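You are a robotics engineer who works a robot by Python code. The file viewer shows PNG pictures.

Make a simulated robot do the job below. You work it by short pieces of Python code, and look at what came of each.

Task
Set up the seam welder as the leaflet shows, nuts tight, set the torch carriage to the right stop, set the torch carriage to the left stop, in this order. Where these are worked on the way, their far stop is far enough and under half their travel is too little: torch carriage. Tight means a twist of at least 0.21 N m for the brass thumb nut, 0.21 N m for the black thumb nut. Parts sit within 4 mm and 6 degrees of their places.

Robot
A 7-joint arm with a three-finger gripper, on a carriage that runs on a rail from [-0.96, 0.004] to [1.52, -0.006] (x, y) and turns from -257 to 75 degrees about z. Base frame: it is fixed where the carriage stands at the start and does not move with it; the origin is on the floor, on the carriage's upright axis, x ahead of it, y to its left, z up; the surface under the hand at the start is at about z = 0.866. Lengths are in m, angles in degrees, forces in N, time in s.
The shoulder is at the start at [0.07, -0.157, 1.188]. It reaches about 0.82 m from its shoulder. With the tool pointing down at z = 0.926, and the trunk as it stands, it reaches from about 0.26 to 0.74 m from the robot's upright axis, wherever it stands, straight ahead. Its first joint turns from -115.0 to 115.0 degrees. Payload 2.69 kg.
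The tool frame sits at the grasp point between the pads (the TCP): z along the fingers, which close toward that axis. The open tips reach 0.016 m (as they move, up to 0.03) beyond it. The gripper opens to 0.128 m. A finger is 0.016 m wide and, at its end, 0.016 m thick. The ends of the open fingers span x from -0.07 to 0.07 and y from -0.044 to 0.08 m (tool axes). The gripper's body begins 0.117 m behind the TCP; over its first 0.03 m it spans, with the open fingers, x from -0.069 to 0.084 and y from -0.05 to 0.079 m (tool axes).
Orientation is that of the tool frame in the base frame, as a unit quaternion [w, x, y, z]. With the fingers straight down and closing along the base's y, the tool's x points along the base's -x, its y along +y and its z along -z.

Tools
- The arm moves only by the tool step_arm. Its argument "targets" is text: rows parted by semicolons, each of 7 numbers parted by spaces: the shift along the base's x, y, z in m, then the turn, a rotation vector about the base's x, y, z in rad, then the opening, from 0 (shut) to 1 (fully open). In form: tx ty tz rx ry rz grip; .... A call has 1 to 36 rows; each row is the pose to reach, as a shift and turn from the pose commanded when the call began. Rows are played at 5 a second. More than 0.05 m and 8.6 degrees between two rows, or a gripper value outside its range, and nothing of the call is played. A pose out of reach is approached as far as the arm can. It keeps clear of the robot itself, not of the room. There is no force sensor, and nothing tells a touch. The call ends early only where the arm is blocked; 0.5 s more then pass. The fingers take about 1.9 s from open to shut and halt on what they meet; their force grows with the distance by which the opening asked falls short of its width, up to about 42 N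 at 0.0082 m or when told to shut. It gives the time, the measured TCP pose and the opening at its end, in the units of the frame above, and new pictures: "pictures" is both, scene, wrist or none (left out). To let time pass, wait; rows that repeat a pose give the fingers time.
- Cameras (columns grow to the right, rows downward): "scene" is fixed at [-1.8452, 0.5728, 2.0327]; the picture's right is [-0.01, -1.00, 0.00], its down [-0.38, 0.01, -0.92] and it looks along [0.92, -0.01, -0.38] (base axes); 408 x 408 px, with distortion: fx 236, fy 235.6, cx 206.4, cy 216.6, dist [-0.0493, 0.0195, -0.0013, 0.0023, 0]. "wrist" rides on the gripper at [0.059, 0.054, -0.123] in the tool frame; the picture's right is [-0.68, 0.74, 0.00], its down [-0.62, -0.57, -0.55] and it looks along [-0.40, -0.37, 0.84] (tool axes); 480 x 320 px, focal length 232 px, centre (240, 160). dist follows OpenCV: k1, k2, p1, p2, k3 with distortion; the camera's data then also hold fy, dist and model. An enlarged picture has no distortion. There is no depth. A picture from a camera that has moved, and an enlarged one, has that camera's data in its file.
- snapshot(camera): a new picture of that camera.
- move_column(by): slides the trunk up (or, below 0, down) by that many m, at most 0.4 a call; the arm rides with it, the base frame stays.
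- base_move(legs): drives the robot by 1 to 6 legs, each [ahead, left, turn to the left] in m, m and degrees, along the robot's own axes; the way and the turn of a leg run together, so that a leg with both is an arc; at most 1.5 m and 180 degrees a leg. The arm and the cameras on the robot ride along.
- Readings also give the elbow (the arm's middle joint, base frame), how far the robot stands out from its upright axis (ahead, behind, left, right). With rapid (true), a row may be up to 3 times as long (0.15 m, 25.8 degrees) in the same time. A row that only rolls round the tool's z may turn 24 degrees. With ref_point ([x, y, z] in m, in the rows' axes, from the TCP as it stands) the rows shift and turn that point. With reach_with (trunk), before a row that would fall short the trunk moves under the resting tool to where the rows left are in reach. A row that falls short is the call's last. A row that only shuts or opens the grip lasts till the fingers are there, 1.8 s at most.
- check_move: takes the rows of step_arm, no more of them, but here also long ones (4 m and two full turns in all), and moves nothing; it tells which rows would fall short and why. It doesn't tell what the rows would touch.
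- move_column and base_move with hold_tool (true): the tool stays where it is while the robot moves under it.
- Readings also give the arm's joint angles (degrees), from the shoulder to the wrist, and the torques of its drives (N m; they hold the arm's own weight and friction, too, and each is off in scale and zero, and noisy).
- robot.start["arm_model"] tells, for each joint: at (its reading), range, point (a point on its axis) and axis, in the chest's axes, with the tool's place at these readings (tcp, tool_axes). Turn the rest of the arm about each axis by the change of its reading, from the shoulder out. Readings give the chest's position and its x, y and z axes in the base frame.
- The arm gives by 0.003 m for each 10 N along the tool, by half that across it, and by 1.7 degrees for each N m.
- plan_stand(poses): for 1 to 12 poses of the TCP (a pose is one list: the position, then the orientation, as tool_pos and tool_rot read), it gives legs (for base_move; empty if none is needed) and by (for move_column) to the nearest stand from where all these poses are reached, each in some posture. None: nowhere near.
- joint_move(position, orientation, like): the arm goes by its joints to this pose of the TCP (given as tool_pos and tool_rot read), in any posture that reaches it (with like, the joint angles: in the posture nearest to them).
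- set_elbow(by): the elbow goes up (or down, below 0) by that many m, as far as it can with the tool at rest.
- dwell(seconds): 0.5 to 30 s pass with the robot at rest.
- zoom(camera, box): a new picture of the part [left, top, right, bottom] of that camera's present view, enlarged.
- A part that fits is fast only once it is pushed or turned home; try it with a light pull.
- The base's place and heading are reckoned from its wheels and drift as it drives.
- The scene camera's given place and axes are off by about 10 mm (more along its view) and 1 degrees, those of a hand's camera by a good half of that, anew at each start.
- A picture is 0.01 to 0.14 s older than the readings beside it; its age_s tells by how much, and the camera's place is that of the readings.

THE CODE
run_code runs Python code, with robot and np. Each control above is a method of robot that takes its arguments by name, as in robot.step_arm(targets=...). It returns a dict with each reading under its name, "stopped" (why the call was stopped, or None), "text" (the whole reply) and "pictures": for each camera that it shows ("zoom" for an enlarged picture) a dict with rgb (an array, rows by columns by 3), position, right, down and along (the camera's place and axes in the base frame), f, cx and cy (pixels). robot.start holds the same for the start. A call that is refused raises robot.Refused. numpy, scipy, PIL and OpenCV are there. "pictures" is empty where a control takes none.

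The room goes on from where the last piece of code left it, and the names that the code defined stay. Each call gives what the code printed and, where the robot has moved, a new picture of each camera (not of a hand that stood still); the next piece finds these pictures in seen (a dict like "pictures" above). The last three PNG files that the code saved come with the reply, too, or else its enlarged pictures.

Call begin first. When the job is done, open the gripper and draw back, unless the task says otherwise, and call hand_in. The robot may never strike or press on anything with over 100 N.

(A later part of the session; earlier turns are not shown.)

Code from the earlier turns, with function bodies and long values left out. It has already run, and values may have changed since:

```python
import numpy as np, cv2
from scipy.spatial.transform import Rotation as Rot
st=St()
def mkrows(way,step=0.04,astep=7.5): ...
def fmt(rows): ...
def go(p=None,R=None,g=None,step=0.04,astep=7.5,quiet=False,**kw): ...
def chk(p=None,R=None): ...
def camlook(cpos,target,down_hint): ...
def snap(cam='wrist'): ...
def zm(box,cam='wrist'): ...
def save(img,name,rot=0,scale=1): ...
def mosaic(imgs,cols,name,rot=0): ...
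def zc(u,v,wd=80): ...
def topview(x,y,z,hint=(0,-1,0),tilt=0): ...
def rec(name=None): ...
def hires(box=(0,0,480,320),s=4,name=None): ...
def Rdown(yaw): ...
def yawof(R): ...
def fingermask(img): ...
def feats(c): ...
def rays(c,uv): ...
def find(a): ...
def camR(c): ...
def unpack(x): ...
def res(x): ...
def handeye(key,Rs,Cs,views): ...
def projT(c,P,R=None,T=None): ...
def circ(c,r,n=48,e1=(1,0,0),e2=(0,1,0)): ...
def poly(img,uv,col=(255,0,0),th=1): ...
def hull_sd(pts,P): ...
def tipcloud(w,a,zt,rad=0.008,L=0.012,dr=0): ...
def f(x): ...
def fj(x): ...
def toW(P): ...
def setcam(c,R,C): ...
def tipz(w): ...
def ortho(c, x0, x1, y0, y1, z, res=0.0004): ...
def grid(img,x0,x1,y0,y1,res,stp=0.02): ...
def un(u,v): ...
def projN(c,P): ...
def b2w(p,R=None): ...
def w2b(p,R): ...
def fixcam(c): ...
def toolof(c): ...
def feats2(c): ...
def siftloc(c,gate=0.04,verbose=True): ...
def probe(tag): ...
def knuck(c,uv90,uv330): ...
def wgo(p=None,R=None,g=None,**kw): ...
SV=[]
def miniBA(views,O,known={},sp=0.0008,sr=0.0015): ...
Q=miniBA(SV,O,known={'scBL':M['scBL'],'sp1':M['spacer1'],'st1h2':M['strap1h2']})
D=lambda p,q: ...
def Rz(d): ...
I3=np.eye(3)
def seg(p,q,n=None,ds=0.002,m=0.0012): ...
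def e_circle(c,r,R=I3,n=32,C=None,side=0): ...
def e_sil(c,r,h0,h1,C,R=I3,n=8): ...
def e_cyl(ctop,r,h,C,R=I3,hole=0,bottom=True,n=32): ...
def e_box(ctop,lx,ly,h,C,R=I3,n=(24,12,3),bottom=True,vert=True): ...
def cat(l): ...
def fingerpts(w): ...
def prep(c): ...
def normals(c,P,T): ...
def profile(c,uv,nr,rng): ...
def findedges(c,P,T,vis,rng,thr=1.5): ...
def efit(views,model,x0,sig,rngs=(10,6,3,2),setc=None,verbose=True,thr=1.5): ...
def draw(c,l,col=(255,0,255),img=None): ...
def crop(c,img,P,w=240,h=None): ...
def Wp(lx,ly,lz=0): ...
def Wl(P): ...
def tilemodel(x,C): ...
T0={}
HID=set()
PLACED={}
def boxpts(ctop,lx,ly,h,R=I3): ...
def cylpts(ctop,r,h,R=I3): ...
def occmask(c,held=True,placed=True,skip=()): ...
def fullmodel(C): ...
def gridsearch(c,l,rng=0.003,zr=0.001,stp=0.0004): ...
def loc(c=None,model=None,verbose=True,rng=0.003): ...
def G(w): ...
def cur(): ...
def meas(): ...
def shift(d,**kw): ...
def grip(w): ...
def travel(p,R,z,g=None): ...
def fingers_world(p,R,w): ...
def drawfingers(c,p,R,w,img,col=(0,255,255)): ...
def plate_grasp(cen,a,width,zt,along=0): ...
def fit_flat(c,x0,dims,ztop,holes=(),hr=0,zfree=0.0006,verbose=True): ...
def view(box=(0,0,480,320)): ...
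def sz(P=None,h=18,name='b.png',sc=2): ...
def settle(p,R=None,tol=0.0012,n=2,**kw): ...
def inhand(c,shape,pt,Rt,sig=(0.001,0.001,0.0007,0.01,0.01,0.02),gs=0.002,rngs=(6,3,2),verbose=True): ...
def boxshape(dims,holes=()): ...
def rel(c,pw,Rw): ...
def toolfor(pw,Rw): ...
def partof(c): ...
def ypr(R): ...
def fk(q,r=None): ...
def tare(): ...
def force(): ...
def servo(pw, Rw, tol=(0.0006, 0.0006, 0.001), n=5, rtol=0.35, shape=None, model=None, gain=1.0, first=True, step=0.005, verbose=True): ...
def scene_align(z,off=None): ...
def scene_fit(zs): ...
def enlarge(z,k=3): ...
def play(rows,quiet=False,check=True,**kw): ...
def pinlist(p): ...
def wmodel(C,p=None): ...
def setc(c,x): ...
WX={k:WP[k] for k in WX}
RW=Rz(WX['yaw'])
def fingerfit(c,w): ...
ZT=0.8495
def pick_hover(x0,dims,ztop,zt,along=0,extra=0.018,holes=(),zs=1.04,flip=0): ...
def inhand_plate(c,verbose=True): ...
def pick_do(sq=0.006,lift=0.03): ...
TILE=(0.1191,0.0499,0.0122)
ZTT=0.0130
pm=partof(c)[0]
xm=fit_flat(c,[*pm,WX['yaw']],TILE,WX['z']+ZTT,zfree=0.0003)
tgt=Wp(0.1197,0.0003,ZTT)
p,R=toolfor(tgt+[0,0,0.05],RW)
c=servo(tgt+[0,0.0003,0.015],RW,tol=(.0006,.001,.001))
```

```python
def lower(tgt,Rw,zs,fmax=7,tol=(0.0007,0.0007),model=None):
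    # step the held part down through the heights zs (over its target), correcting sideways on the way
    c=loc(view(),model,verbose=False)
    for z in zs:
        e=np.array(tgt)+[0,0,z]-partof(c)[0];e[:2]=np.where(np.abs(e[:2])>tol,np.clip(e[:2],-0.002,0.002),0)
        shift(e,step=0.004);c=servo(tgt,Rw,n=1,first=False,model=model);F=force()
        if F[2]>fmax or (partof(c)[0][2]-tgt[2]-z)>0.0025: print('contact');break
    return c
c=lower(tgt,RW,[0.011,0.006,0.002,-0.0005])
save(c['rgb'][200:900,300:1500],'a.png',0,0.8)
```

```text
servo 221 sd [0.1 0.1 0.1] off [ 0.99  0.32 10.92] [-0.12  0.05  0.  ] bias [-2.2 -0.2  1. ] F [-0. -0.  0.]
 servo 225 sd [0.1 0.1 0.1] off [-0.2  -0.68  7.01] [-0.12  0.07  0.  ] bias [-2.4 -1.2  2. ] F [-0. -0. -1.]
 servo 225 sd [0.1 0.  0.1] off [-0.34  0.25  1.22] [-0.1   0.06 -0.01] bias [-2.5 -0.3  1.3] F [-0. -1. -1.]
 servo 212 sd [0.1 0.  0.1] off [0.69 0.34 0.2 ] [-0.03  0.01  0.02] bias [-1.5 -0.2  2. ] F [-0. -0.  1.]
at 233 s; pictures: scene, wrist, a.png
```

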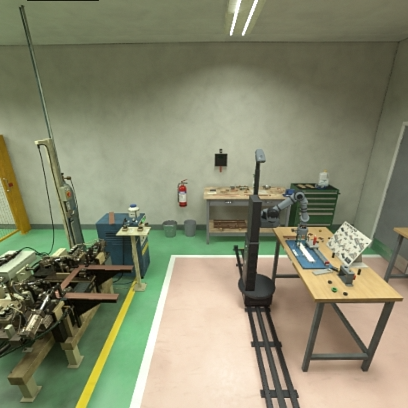

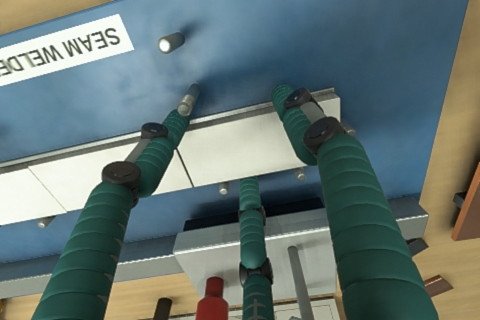

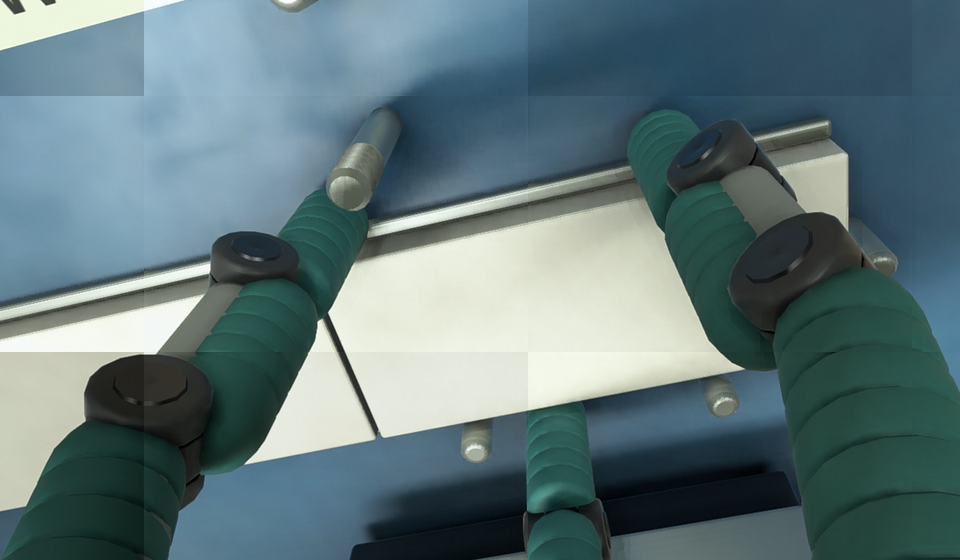

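```python
pm=partof(c)[0];grip(0.078);st.held=None
shift([0,0,0.055],step=0.01)
PLACED['tileL']=boxpts(pm,*TILE,RW)
TAB=[0.038,0.0488,0.0045]
t1=np.r_[np.mean([Q['t1%d'%i] for i in (1,2,3,4)],0),40.6];t2=np.r_[np.mean([Q['t2%d'%i] for i in (1,2,3,4)],0),-55.6]
def tabmodel(x,C): return e_box(x[:3],x[4],x[5],x[6],C,Rz(x[3]),n=(16,16,2),vert=False)
for c in SV: c['occ2']=None
for t in (t1,t2):
    x=efit(SV,tabmodel,[*t,*TAB],[.002,.002,.002,2,.002,.002,.002],rngs=(5,3,2));print(x);t[:]=x[:4]
def tab_grasp(x,zt,k):
    # single finger on the tab's +y side; k picks which finger (tool yaw = a+120k)
    r=(TAB[0]/2+0.008)/np.sin(np.pi/3);w=2*(r-0.008)
    p=np.array([x[0],x[1],0])+Rz(x[3])@np.array([0,TAB[1]/2-(r-0.008),0]);p[2]=zt+tipz(w)
    return p,Rdown(x[3]+120*k),w
p,R,w=tab_grasp(t1,ZT+0.001,-1);print(p,w,yawof(R))
travel(p+[0,0,0.05],R,1.05,G(w+0.02))
c1=view()
x=efit([c1],tabmodel,[*t1,*TAB],[.002,.002,.0005,2,.002,.002,.002],rngs=(8,4,2));print(x)
save(crop(c1,draw(c1,tabmodel(x,c1['position'])),x[:3],260,200),'a.png',0,1.5)
```

```text
grip asked 78.0 reads 77.7
edges 225 inl 207 med 0.26
[ 0.5436 -0.5806  0.8544 40.3711  0.0388  0.0499  0.0054]
edges 203 inl 196 med 0.21
[  0.4391  -0.6543   0.8544 -54.8614   0.0389   0.0498   0.0052]
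[ 0.5428 -0.5796  0.8801] 0.046353829072479584 -79.62886253467627
t 241.0 pos [0.5442, -0.5802, 0.9328] err [ 0.0014 -0.0006  0.0027] [ 0.3 -0.1  0.2] w 0.0668 q [43.1, -69.9, 56.0, 76.0, -14.6, 56.3, 1.1] stop None
edges 78 inl 78 med 0.14
[ 0.5453 -0.5813  0.8544 40.5083  0.0378  0.0486  0.0006]
at 242 s; pictures: scene, wrist, a.png
```

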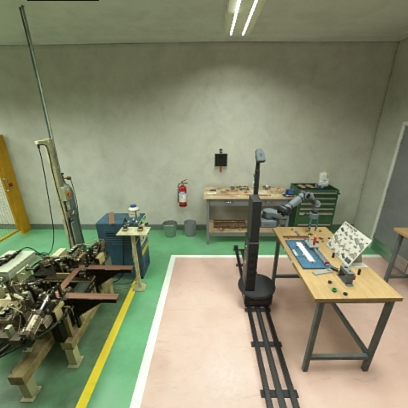

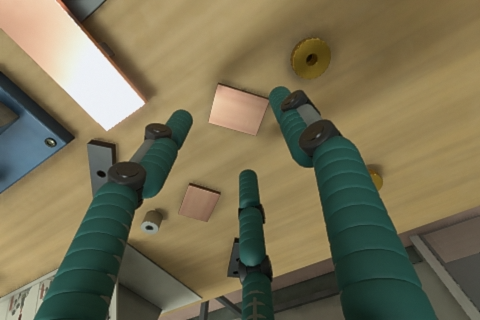

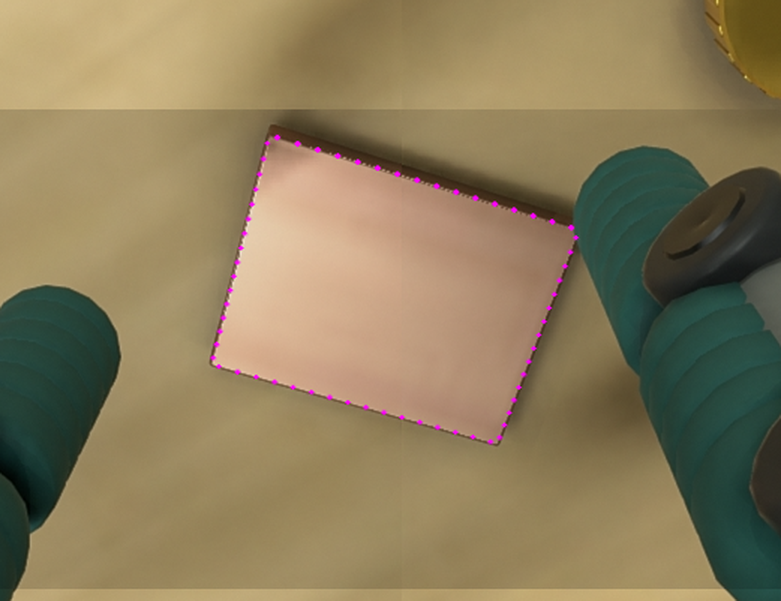

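```python
TAB=[0.039,0.050,0.005];TABF=(0.0378,0.0486);ZT=0.8494
def tabshape(p,R,C): return e_box(p,*TABF,0,C,R,n=(16,16,2),bottom=False,vert=False)
def fit_shape(c,shape,x0,ztop,zfree=0.0006,yawsig=2,gs=0.004,verbose=True):
    mod=lambda x,C: shape(x[:3],Rz(x[3]),C)
    x=np.r_[x0[0],x0[1],ztop,x0[3]]
    if gs: x[:3]+=gridsearch(c,mod(x,c['position']),gs,0,0.0003)
    x=efit([c],mod,x,[.002,.002,zfree,yawsig],rngs=(5,3,2),verbose=False)
    if verbose: print('fit',efit.info[:2],'%.2f'%efit.info[2],(x[:3]*1000).round(1),round(x[3],2),'sd',(efit.sd[:3]*1000).round(2))
    c['img']=draw(c,mod(x,c['position']),img=c.get('img'));return x
def tipgap(c,x,h):
    # height of the finger ends over the part's underside
    p,R=toolof(c);return np.array([f[2] for f in fingers_world(p,R,st.r['gripper_width'])])-(x[2]-h)
def tab_approach(t,k):
    c=view((120,0,360,320));x=fit_shape(c,tabshape,t,ZT+0.005)
    p,R,w=tab_grasp(x,ZT+0.001,k);wo=w+0.014
    go(g=G(wo),quiet=True)
    settle(p+[0,0,0.010],R,step=0.015);tare()
    c=view((120,0,360,240));x=fit_shape(c,tabshape,x,ZT+0.005,0.002)
    p,R,w=tab_grasp(x,x[2]-0.005+0.001,k)
    for dz in (0.003,0.0003,0.0003):
        d=p+[0,0,dz]-meas()[0];shift(np.where(np.abs(d)>0.0006,d,0),step=0.004)
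        c=view((120,0,360,240));x=fit_shape(c,tabshape,x,ZT+0.005,0.002);g_=tipgap(c,x,0.005);print('gap',(g_*1000).round(1),'F',force().round(0),'dxy',((tab_grasp(x,0,k)[0]-meas()[0])[:2]*1000).round(1))
        p,R,w=tab_grasp(x,x[2]-0.005+0.001,k)
        if g_.mean()<0.0019: break
    img=c['img'];drawfingers(c,*meas(),w,img,(0,255,0));save(img[200:900],'a.png')
    return x,w
x,w=tab_approach(t1,-1)
```

```text
fit (62, 62) 0.12 [ 545.3 -581.2  854.5] 40.51 sd [0.13 0.16 0.44]
settle meas [ 544.1 -579.1  890.5] err [-0.4  1.1  0.6] cmd-p [ 0.4 -0.1 -1. ] q [43.4, -70.1, 61.7, 75.5, -12.7, 50.1, 3.0] tq [-0.16, 0.46, -15.99, -4.7, 0.08, -0.12, 0.13]
fit (56, 54) 0.17 [ 546.2 -580.3  855.8] 40.45 sd [0.18 0.21 0.49]
fit (53, 51) 0.14 [ 545.3 -581.1  855.3] 40.62 sd [0.17 0.19 0.45]
gap [4.5 4.1 4.5] F [ 1. -1. -1.] dxy [-0.3  0.5]
fit (55, 53) 0.19 [ 544.8 -581.6  854.4] 40.63 sd [0.18 0.2  0.45]
gap [1.5 1.1 1.5] F [ 1. -0. -0.] dxy [-0.3  1.6]
at 247 s; pictures: scene, wrist, a.png
```

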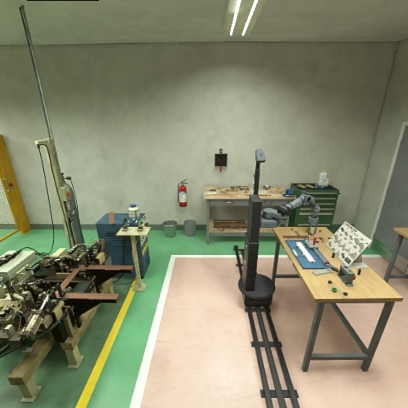

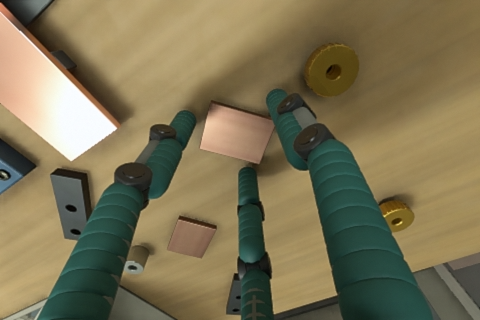

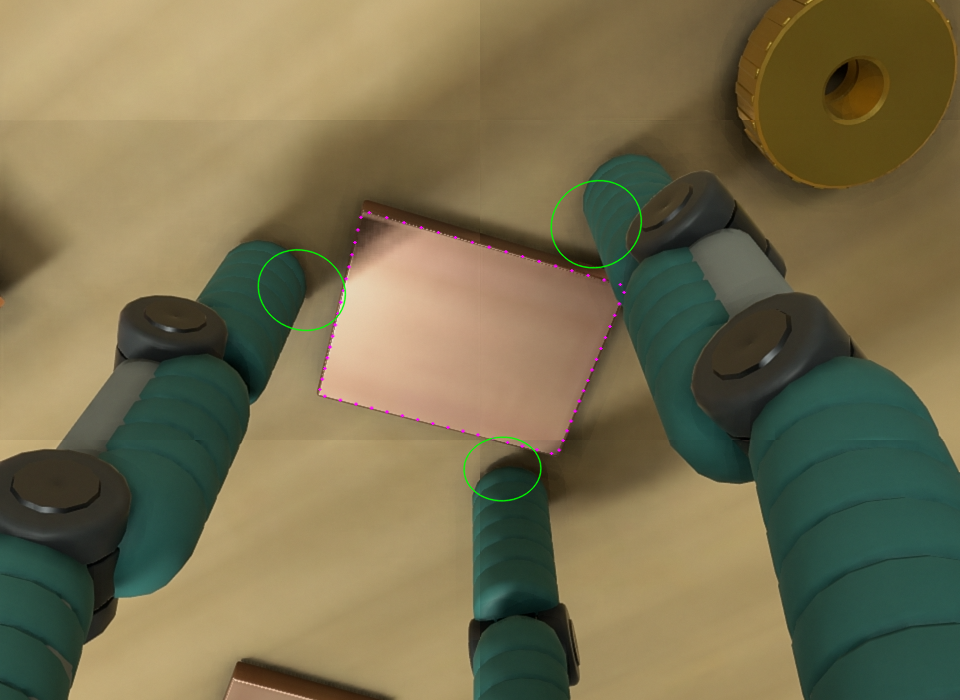

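```python
def tab_grip(k):
    grip(w+0.004);grip(w-0.007)
    shift([0,0,0.02],step=0.005)
    c=view((120,0,360,240))
    R0=Rdown(120*k).T;r=w/2+0.008
    st.pt=R0@np.array([0,-(TAB[1]/2-(r-0.008)),-(tipz(w)-0.004)]);st.Rt=R0
    tab_inhand(c,k);print('w',st.r['gripper_width']);save(c['img'][200:900],'a.png')
def tab_inhand(c,k):
    R0=Rdown(120*k).T;p,R=toolof(c);c['occ2']=None;l=R0.T@st.pt
    def pr(x): return R0@x[:3],R0@Rot.from_rotvec(x[3:]).as_matrix()
    def mod(x,C):
        a,b=pr(x);return tabshape(p+R@a,R@b,C)
    x0=np.r_[0,l[1],l[2],0,0,0]
    x=efit([c],mod,x0,[0.0002,0.001,0.002,0.03,0.01,0.02],rngs=(10,6,3,2),verbose=False)
    st.pt,st.Rt=pr(x);st.held=boxpts(st.pt,*TAB,st.Rt)
    print('inhand',efit.info[:2],'%.2f'%efit.info[2],(x*([1000]*3+[57.3]*3)).round(2),'tip above bottom',round((-x[2]+0.005-tipz(st.r['gripper_width']))*1000,1))
    c['img']=draw(c,mod(x,c['position']),img=c.get('img'))
tab_grip(-1)
```

```text
grip asked 51.5 reads 51.6
grip asked 40.5 reads 47.3
inhand (24, 17) 0.14 [  0.04  -0.94 -26.47  -0.45   0.09  -0.29] tip above bottom 1.9
w 0.0473
at 252 s; pictures: scene, wrist, a.png
```

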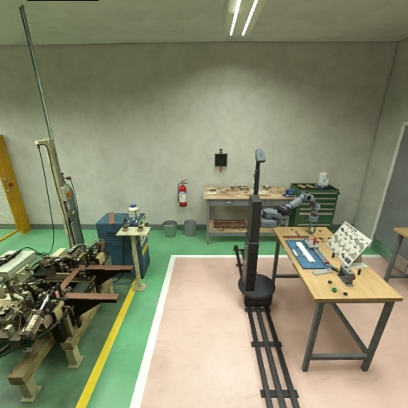

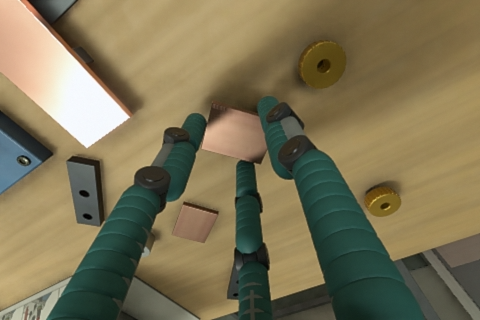

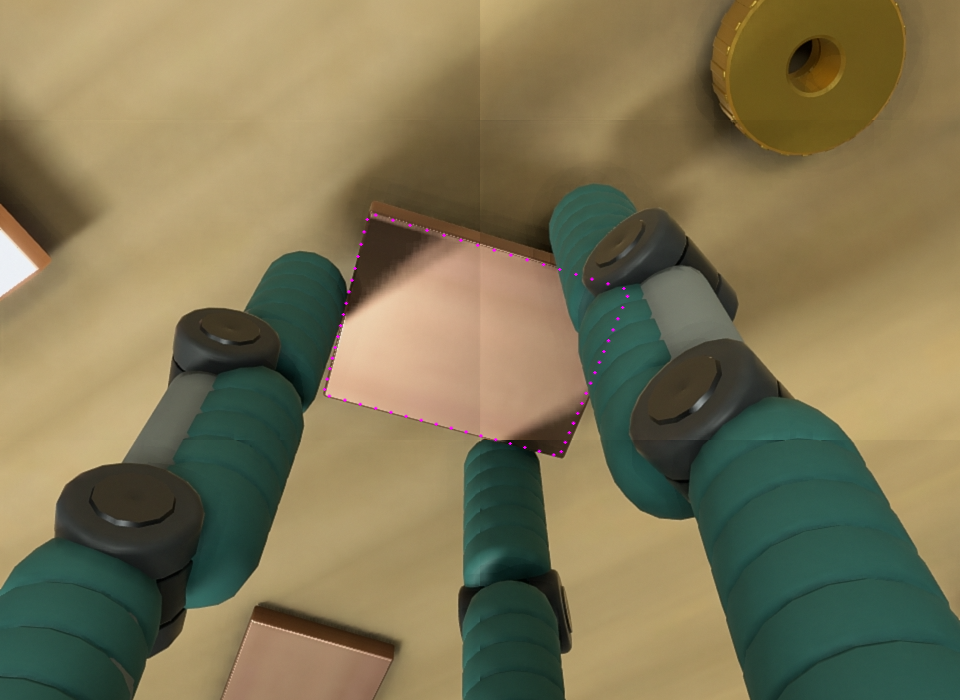

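```python
HID|={'railB'}
ZTAB=ZTT+0.005
tgt=Wp(0.1585,0.001,ZTAB)
p,R=toolfor(tgt+[0,0,0.04],RW);st.bias=np.zeros(3);st.Rb=I3
travel(p,R,1.05);tare()
c=servo(tgt+[0,0,0.012],RW,tol=(.001,.001,.0015),step=0.01);tab_inhand(c,-1);tare()
c=lower(tgt,RW,[0.006,0.0012])
save(draw(c,fullmodel(c['position']),(255,255,0))[:900,300:1700],'a.png',0,0.8)
```

```text
t 256.0 pos [0.2865, -0.3574, 0.9502] err [-0.0011 -0.0033  0.0014] [-0.1 -0.4  0.1] w 0.0473 q [90.4, -89.7, 32.3, 127.3, -5.1, 24.1, 22.3] stop None
 servo 220 sd [0.1 0.1 0.1] off [ 0.43 -1.36  1.52] [-0.06 -0.28  0.08] bias [ 0.3 -1.3  1.5] F [ 0. -0. -1.]
 servo 222 sd [0.1 0.1 0.1] off [-0.65  0.01  0.04] [-0.05 -0.27  0.08] bias [-0.8 -1.3  1.6] F [-0. -0. -1.]
inhand (36, 33) 0.12 [  0.05  -1.37 -26.58  -0.68   0.11  -0.22] tip above bottom 2.0
 servo 200 sd [0.1 0.1 0.1] off [-0.59 -0.33  5.98] [-0.3  -0.24  0.16] bias [-0.7 -1.2  1.6] F [ 0. -0. -1.]
 servo 197 sd [0.1 0.1 0.1] off [-0.99 -0.24  1.81] [-0.33 -0.22  0.16] bias [-1.1 -1.1  2.2] F [ 1. -0.  1.]
at 261 s; pictures: scene, wrist, a.png
```

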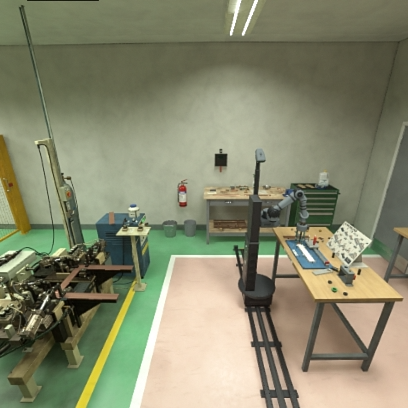

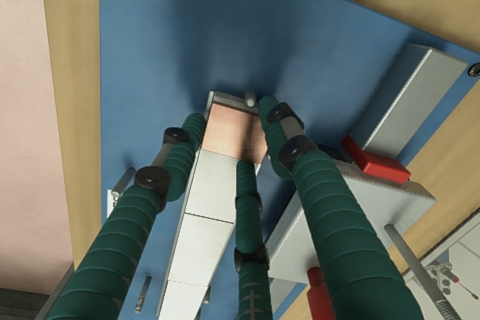

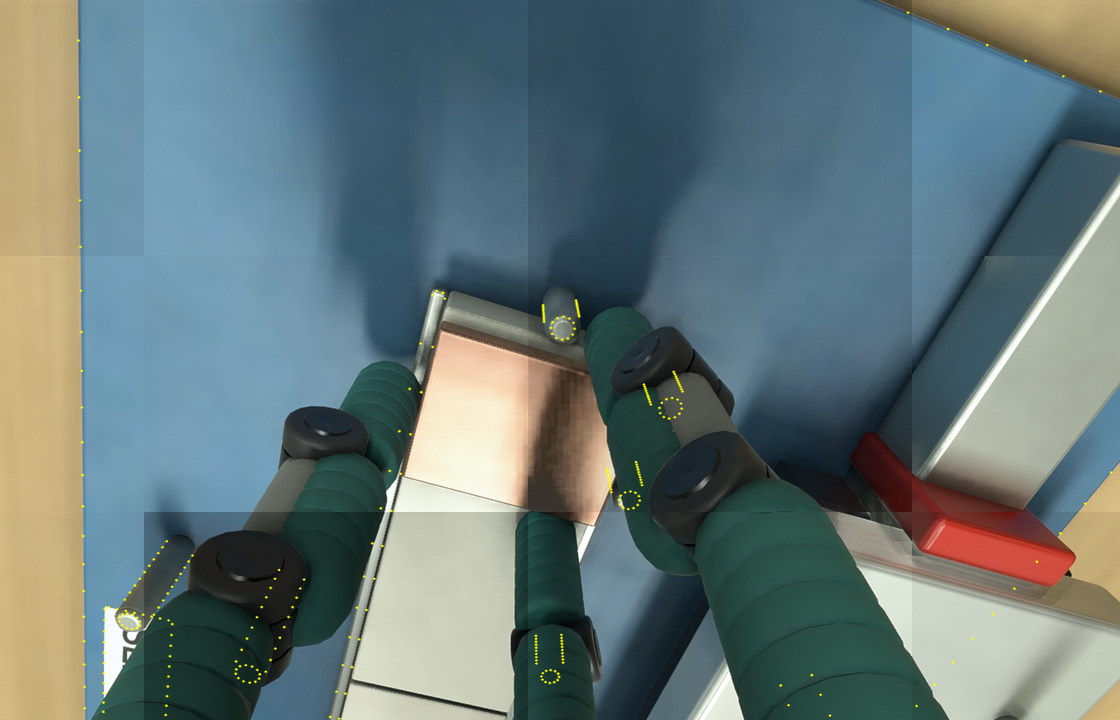

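```python
tgt=Wp(0.1608,0.0,ZTAB)
c=servo(tgt+[0,0,0.001],RW,tol=(.0005,.0007,.001),n=4,rtol=0.6)
c=lower(tgt,RW,[-0.0003],tol=(0.0006,0.0008))
print(Wl(partof(c)[0])*1000)
```

```text
servo 181 sd [0.1 0.1 0.1] off [0.11 0.2  0.86] [-0.08 -0.17  0.11] bias [-1.1 -0.9  3. ] F [-1. -1.  3.]
 servo 189 sd [0.1 0.1 0.1] off [0.15 0.18 1.68] [-0.3  -0.16  0.18] bias [-1.1 -0.8  5. ] F [-1. -1. 10.]
contact
[160.9487   0.1845  19.678 ]
at 264 s; pictures: scene, wrist, 1762_zoom.png, 1763_zoom.png, 1764_zoom.png
```

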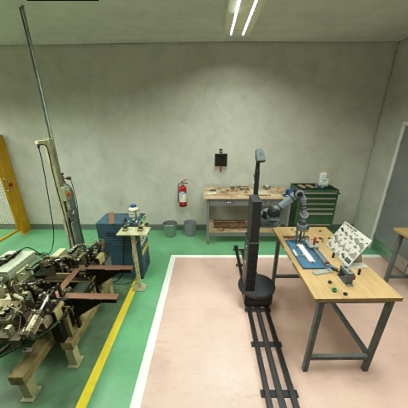

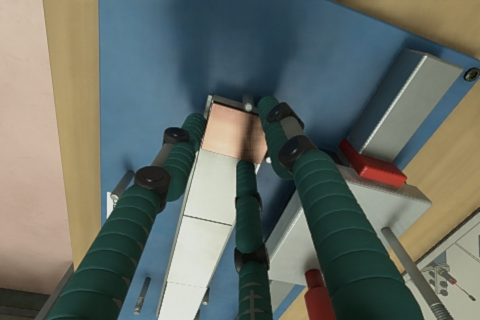

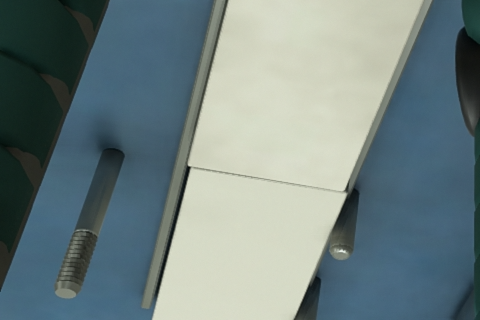

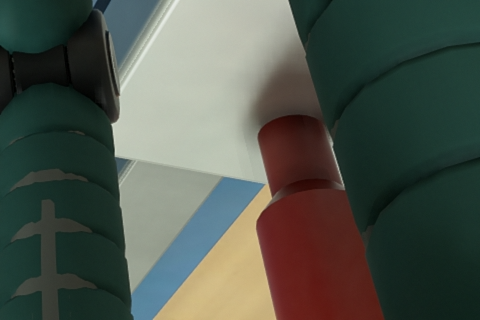

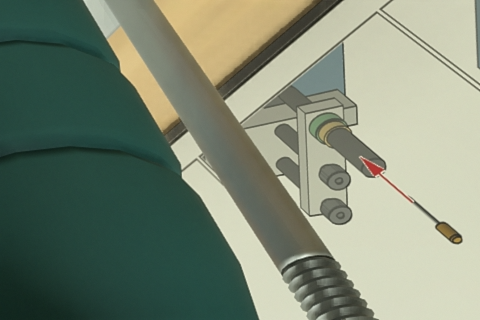

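```python
shift([0,0,0.0028]);print(force());grip(w+0.0045);st.held=None
shift([0,0,0.05],step=0.008)
PLACED['tabL']=boxpts(tgt,*TAB,RW)
go(g=0.9,quiet=True)
c=loc(view());c['occ2']=None
x=fit_shape(c,tabshape,[*tgt,WX['yaw']],tgt[2],0.001);print(Wl(x[:3])*1000)
save(crop(c,c['img'],x[:3],300,220),'b.png')
p,R,w=tab_grasp(t2,ZT+0.001,0)
travel(p+[0,0,0.05],R,1.05,G(w+0.02))
x,w=tab_approach(t2,0)
```

```text
[0.9129 0.6437 2.4964]
grip asked 52.0 reads 52.6
loc (510, 473) 0.26 p [ 290.5 -355.2  959.7] v-m [0.3 0.3 0.2] [0.11 0.03 0.1 ] v-c [-0.5 -1.6  1.3] [ 0.08 -0.47  0.23] sd [0.09 0.11 0.14]
fit (62, 54) 0.26 [ 290.  -356.   883.5] -0.17 sd [0.25 0.14 0.68]
[160.8541  -0.1324  19.2358]
t 273.2 pos [0.4385, -0.6545, 0.931] err [-0.0016 -0.001   0.0011] [ 0.7 -0.2  0.1] w 0.0677 q [39.2, -50.0, 61.9, 62.7, -17.6, 65.5, -42.1] stop None
fit (57, 48) 0.25 [ 440.2 -654.6  854.7] -54.69 sd [0.14 0.23 0.49]
settle meas [ 440.8 -652.8  889.6] err [-0.4  1.  -0.3] cmd-p [0. 0. 0.] q [40.1, -51.4, 67.3, 60.7, -16.3, 61.3, -40.3] tq [0.57, -0.23, -17.02, -4.62, 0.05, -0.13, 0.16]
fit (54, 49) 0.14 [ 439.8 -652.6  854.5] -54.7 sd [0.12 0.29 0.53]
fit (53, 49) 0.15 [ 440.8 -654.8  854.6] -54.6 sd [0.12 0.3  0.52]
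gap [5.4 5.  5.4] F [ 0. -0. -1.] dxy [-0.   0.5]
fit (52, 48) 0.13 [ 438.8 -654.4  855.3] -54.76 sd [0.12 0.29 0.5 ]
gap [1.8 1.3 1.7] F [-0. -0. -0.] dxy [1.  0.4]
at 278 s; pictures: scene, wrist, b.png, a.png
```

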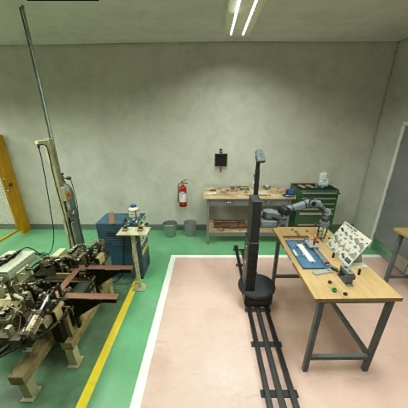

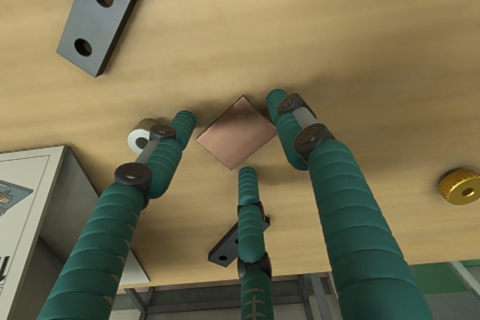

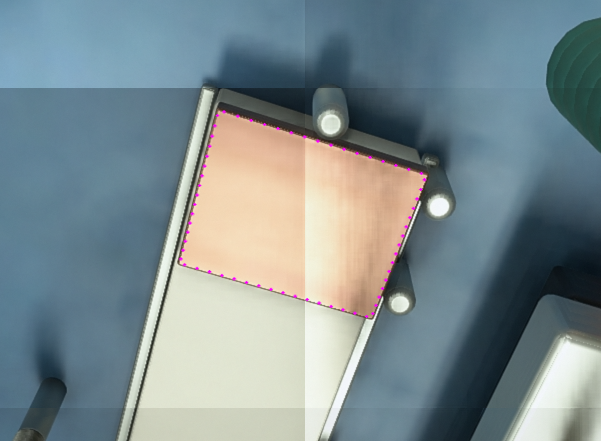

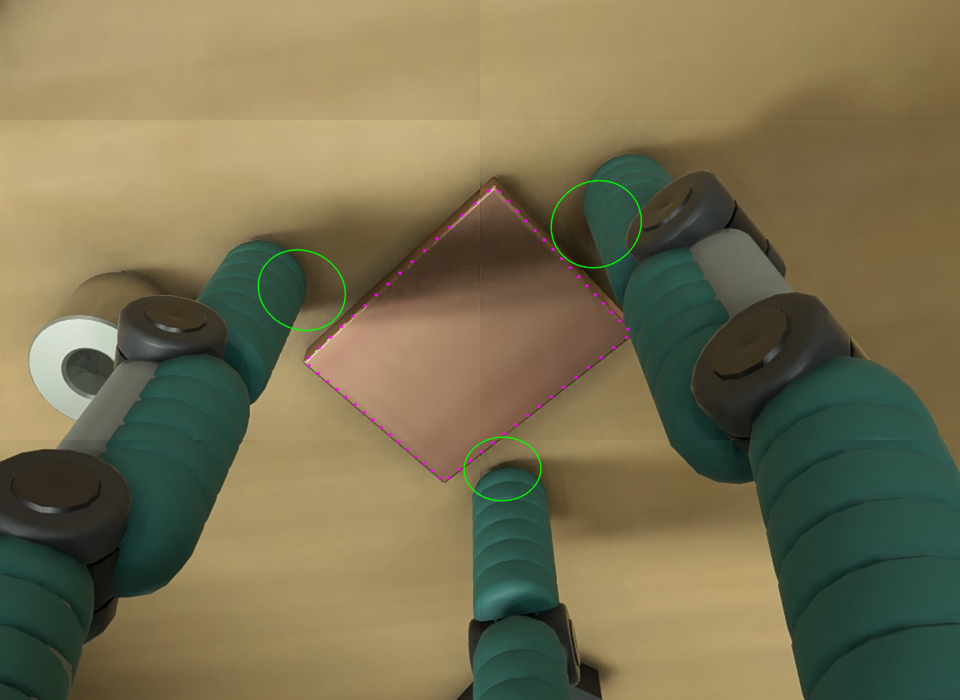

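```python
ZTAB=0.0187
tab_grip(0)
tgt=Wp(-0.1585,0.001,ZTAB)
p,R=toolfor(tgt+[0,0,0.04],RW);st.bias=np.zeros(3);st.Rb=I3
travel(np.array([0.44,-0.40,1.05]),cur()[1],1.05)
travel(p,R,1.05);tare()
c=servo(tgt+[0,0,0.012],RW,tol=(.001,.001,.0015),step=0.01);tab_inhand(c,0);tare()
c=lower(tgt,RW,[0.006,0.0015])
save(draw(c,fullmodel(c['position']),(255,255,0),c.get('img'))[:900,300:1700],'a.png',0,0.7)
```

```text
grip asked 51.5 reads 51.5
grip asked 40.5 reads 46.4
inhand (37, 31) 0.34 [ -0.06  -1.06 -25.56  -1.65  -0.05  -0.86] tip above bottom 1.0
w 0.0464
t 285.6 pos [0.4378, -0.4019, 1.0499] err [-0.0022 -0.0019 -0.0001] [ 0.6 -0.2 -0.1] w 0.0464 q [66.7, -92.7, 18.3, 117.7, -13.2, 51.7, -23.0] stop None
t 290.3 pos [-0.0282, -0.3545, 0.952] err [ 0.001  -0.0014  0.0034] [ 0.2  0.4 -0.1] w 0.0464 q [90.8, -44.6, 50.2, 83.7, -16.9, 54.9, -149.4] stop None
 servo 299 sd [0.1 0.1 0.1] off [-0.92 -0.32  2.07] [ 0.19  0.48 -0.12] bias [-0.7 -0.4  2.1] F [-1.  0. -0.]
 servo 304 sd [0.1 0.1 0.1] off [ 0.09 -0.37 -0.25] [ 0.18 -0.01 -0.12] bias [-0.6 -0.9  1.8] F [-0. -0. -1.]
inhand (37, 31) 0.38 [ -0.12  -0.95 -25.16  -1.52  -0.22  -0.78] tip above bottom 0.6
 servo 303 sd [0.1 0.1 0.1] off [-0.73 -0.73  5.6 ] [ 0.31 -0.18 -0.05] bias [-1.4 -1.3  1.4] F [ 0.  0. -0.]
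 servo 305 sd [0.1 0.1 0.1] off [-0.22 -0.37  3.18] [ 0.13 -0.05 -0.04] bias [-1.6 -1.6  3.1] F [-1. -1.  3.]
at 296 s; pictures: scene, wrist, a.png
```

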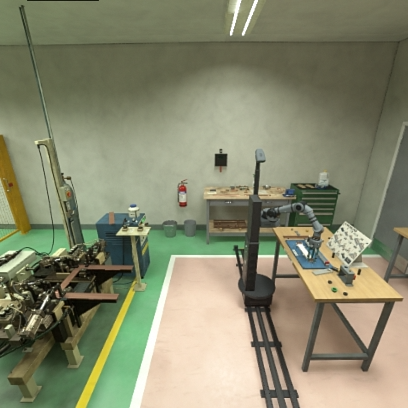

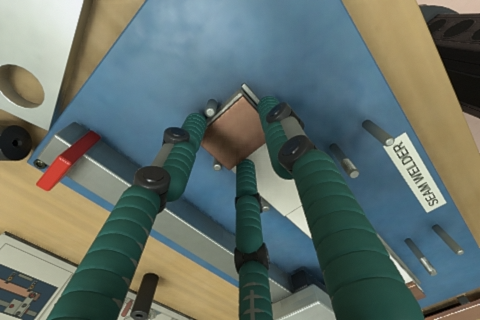

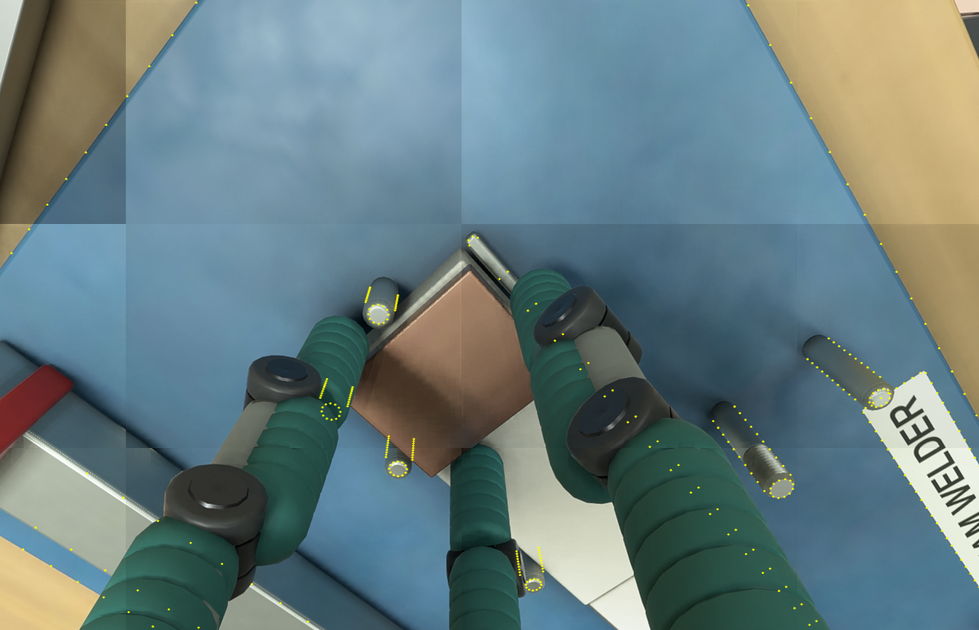

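```python
tgt=Wp(-0.1608,0.0,ZTAB)
shift([-0.002,-0.0003,0.0015]);c=servo(tgt,RW,n=1,first=False)
for i in range(3):
    e=tgt-partof(c)[0];e[:2]=np.where(np.abs(e[:2])>0.0005,e[:2],0);e[2]=-0.0015
    shift(e);c=servo(tgt,RW,n=1,first=False)
    if force()[2]>4: break
tab_inhand(c,0);print(Wl(partof(c)[0])*1000)
save(crop(c,c['img'],tgt,300,220),'a.png',0,1.3);sz(st.mp-[0,0,0.025],h=10,sc=1.5)
```

```text
servo 301 sd [0.1 0.1 0.1] off [0.02 1.27 4.13] [ 0.39 -0.28  0.38] bias [-1.7 -0.8  2.5] F [ 0.  0. -0.]
 servo 299 sd [0.1 0.1 0.1] off [-0.27 -0.42  3.3 ] [ 0.33 -0.18  0.33] bias [-2.  -1.2  3.2] F [-0.  2.  2.]
 servo 303 sd [0.1 0.1 0.1] off [-0.29 -0.37  3.09] [ 0.05 -0.11  0.35] bias [-1.9 -1.   4.5] F [0. 1. 7.]
inhand (34, 26) 0.53 [ -0.09  -0.81 -25.28  -0.57  -0.21  -0.52] tip above bottom 0.7
[-161.0629   -0.2204   21.6714]
at 299 s; pictures: scene, wrist, a.png, b.png
```

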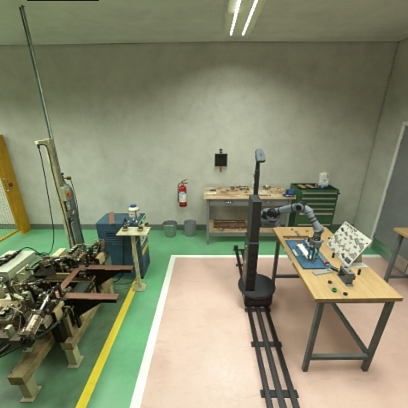

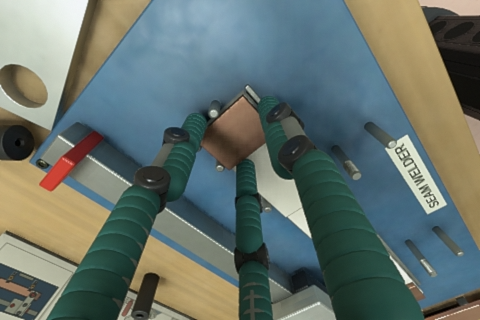

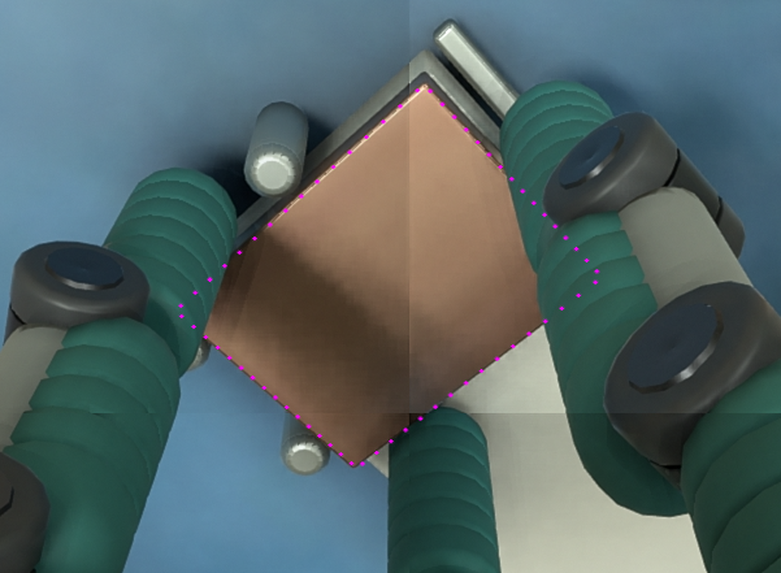

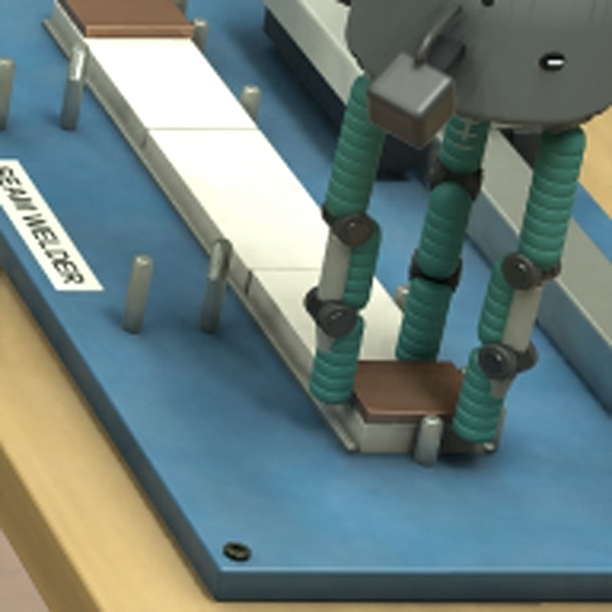

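```python
shift([0.0004,0.0015,0.0005]);c=servo(tgt,RW,n=1,first=False)
shift([0,0,-0.001]);c=servo(tgt,RW,n=1,first=False)
print((np.array([Wl(f) for f in fingers_world(*toolof(c),0.0464)])*1000).round(1),st.r['gripper_width'])
save(zm([180,85,300,180]),'a.png',0,1.6)
```

```text
servo 306 sd [0.1 0.1 0.1] off [-0.18 -0.24  3.02] [ 1.07 -0.05  0.58] bias [-2.2 -2.5  4. ] F [-2.  1.  6.]
 servo 303 sd [0.1 0.1 0.1] off [-0.09 -0.19  2.87] [ 0.87 -0.05  0.61] bias [-2.2 -2.4  4.9] F [-2.  0.  7.]
[[-161.4   31.9   18.1]
 [-133.5  -14.3   16.9]
 [-187.5  -15.4   17. ]] 0.0464
at 301 s; pictures: scene, wrist, a.png
```

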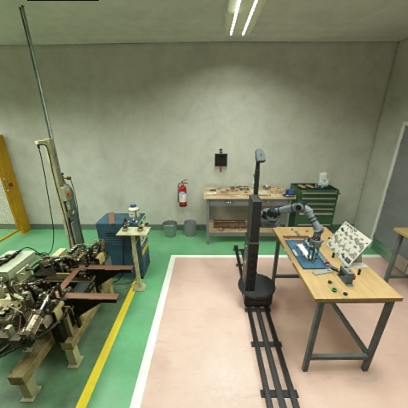

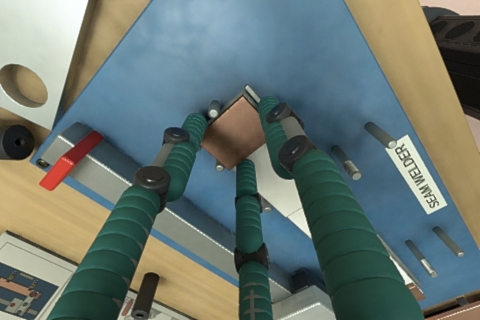

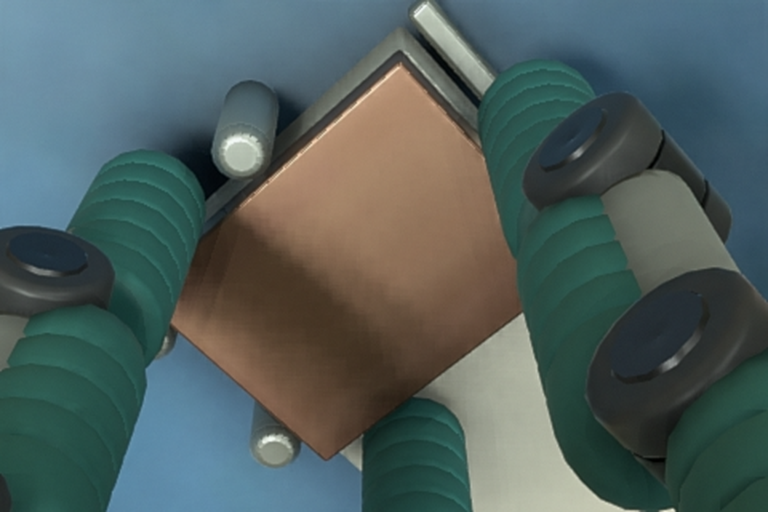

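```python
shift([0,-0.001,0.003]);print(force());grip(w+0.0045);st.held=None
shift([0,0,0.05],step=0.008)
PLACED['tabR']=boxpts(tgt,*TAB,RW)
go(g=0.9,quiet=True)
c=loc(view());c['occ2']=None
x=fit_shape(c,tabshape,[*tgt,WX['yaw']],tgt[2],0.001);print(Wl(x[:3])*1000)
save(crop(c,c['img'],x[:3],300,220),'a.png',0,1.3);sz(tgt,h=10,sc=1.5)
cT=c
```

```text
[-1.039   0.9948  2.8045]
grip asked 52.0 reads 52.2
loc (276, 268) 0.17 p [ -31.2 -355.   961. ] v-m [1.3 0.3 0.9] [-0.04  0.    0.09] v-c [-1.8 -2.   1.7] [0.33 0.43 0.17] sd [0.12 0.13 0.17]
fit (58, 39) 0.47 [ -30.7 -354.9  884. ] -0.06 sd [0.25 0.18 0.88]
[-159.8501   -0.4676   19.6646]
at 306 s; pictures: scene, wrist, a.png, b.png
```

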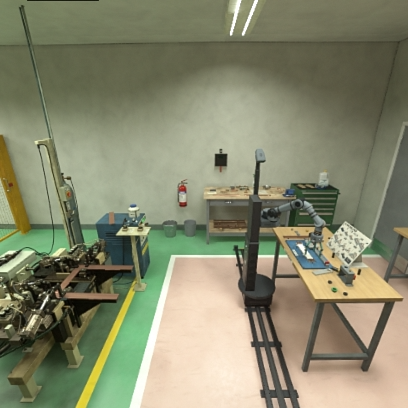

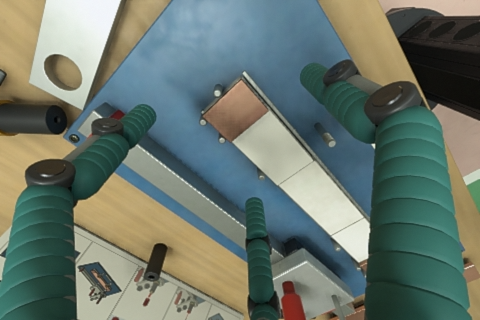

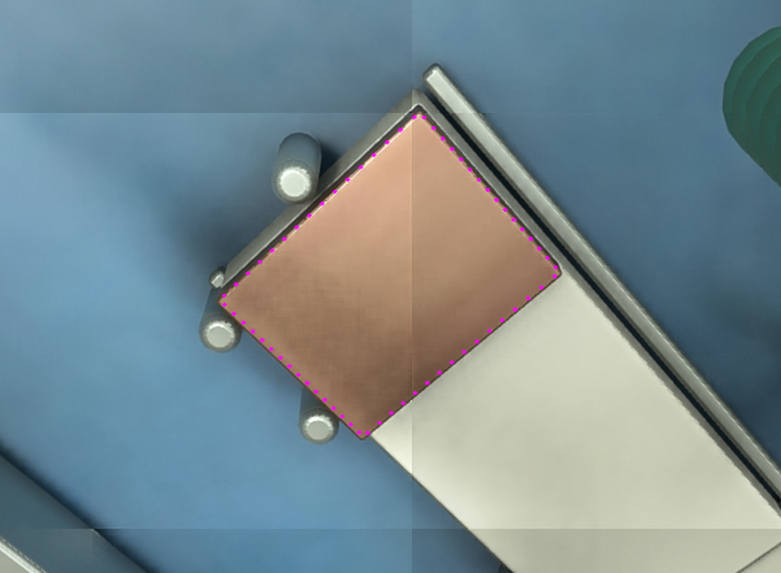

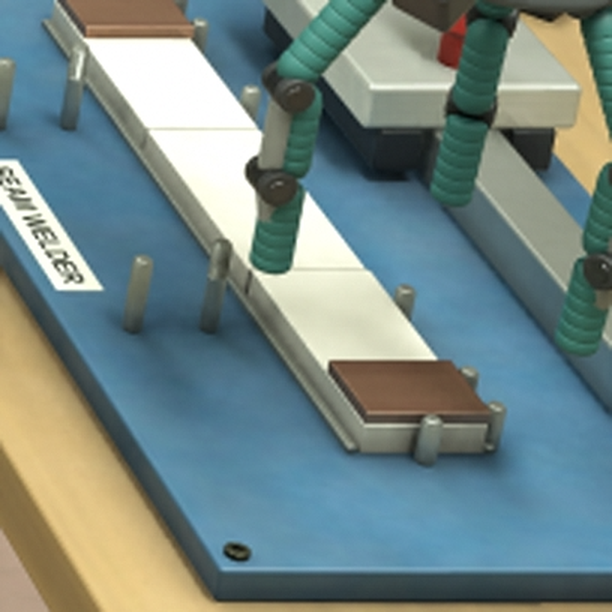

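```python
PLACED['tabR']=boxpts(x[:3],*TAB,RW);xtabR=x
def stripmodel(x,C): return e_box(x[:3],x[4],x[5],x[6],C,Rz(x[3]),n=(40,16,2),vert=False)
cen=(Q['s1']+Q['s3'])/2
xs=efit(SV,stripmodel,[*cen,89.7,0.280,0.050,0.0055],[.002,.002,.002,2,.002,.002,.002],rngs=(5,3,2));print(xs)
STRIP=(0.280,0.050,0.006)
pick_hover(xs,STRIP,xs[2],xs[2]-0.005,0,zs=1.05)
```

```text
edges 305 inl 268 med 0.20
[ 0.4575 -0.3875  0.8659 89.7781  0.2787  0.0491  0.0066]
t 310.8 pos [0.4449, -0.3893, 0.9513] err [ 0.0006 -0.0018  0.0022] [ 0.3  0.6 -0.1] w 0.0895 q [67.2, -95.7, 32.3, 124.9, -7.7, 27.1, -97.1] stop None
fit (35, 30, 0.266271642675897) [ 459.3 -391.5  865.8] 89.64
settle meas [ 445.4 -391.3  900.3] err [-0.7  0.2  0.2] cmd-p [1.7 2.  0.2] q [67.5, -96.0, 40.3, 124.3, -5.8, 18.3, -94.5] tq [0.18, -0.21, -12.14, -1.74, 0.07, -0.09, 0.18]
fit (28, 27, 0.4623812134400809) [ 459.7 -395.5  865.7] 89.58
at 314 s; pictures: scene, wrist, a.png
```

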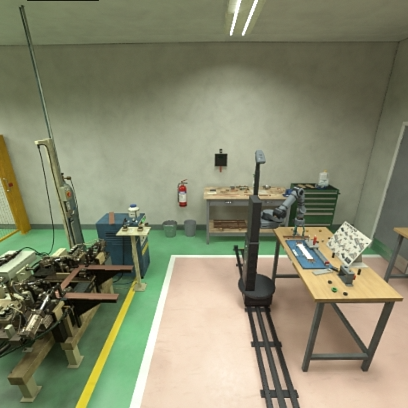

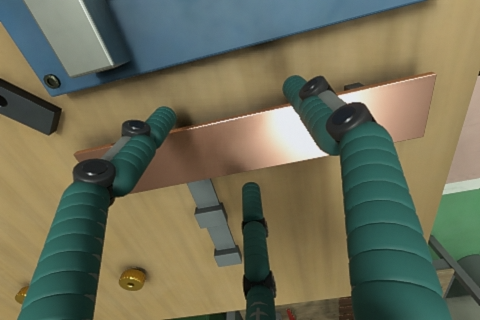

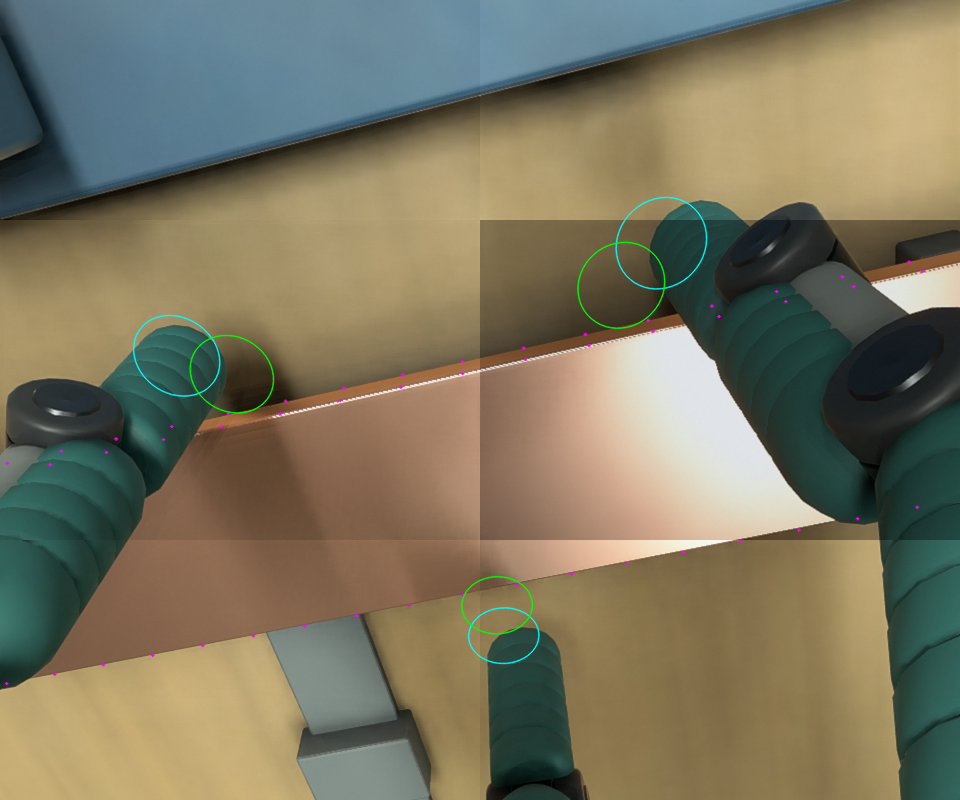

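```python
STRIP=(0.280,0.050,0.0058)
def stripshape(p,R,C): return e_box(p,0.2795,0.0495,0.0055,C,R,n=(60,16,2),vert=False)
c=view();x=fit_shape(c,stripshape,xs,xs[2],0.001)
save(c['img'][200:900],'b.png',0,0.7)
p,R,w=plate_grasp(x,x[3],0.05,x[2]-0.005,0);off=Rz(x[3])@np.array([0,0.00225,0])
wgo(p+off+[0,0,0.011],R,quiet=True);tare()
settle(p+off,R,step=0.005);print(force())
c=view();x=fit_shape(c,stripshape,x,x[2],0.002);print('gap',tipgap(c,x,0.006)*1000,(plate_grasp(x,x[3],0.05,0,0)[0]-meas()[0])[:2]*1000)
```

```text
fit (127, 122) 0.26 [ 459.3 -387.5  866.2] 89.69 sd [0.24 0.41 0.53]
settle meas [ 444.9 -387.4  888.7] err [-1.1  0.  -0.7] cmd-p [ 1.7  2.4 -0.9] q [67.9, -97.0, 42.2, 124.8, -5.3, 15.6, -93.0] tq [-0.06, 0.73, -12.38, -2.17, -0.15, 0.11, 0.03]
[ 0.6505 -0.0997 -2.6865]
fit (128, 125) 0.23 [ 459.2 -387.9  865.8] 89.69 sd [0.12 0.2  0.25]
gap [4.8611 4.0861 4.4756] [ 1.9506 -0.5131]
at 317 s; pictures: scene, wrist, b.png
```

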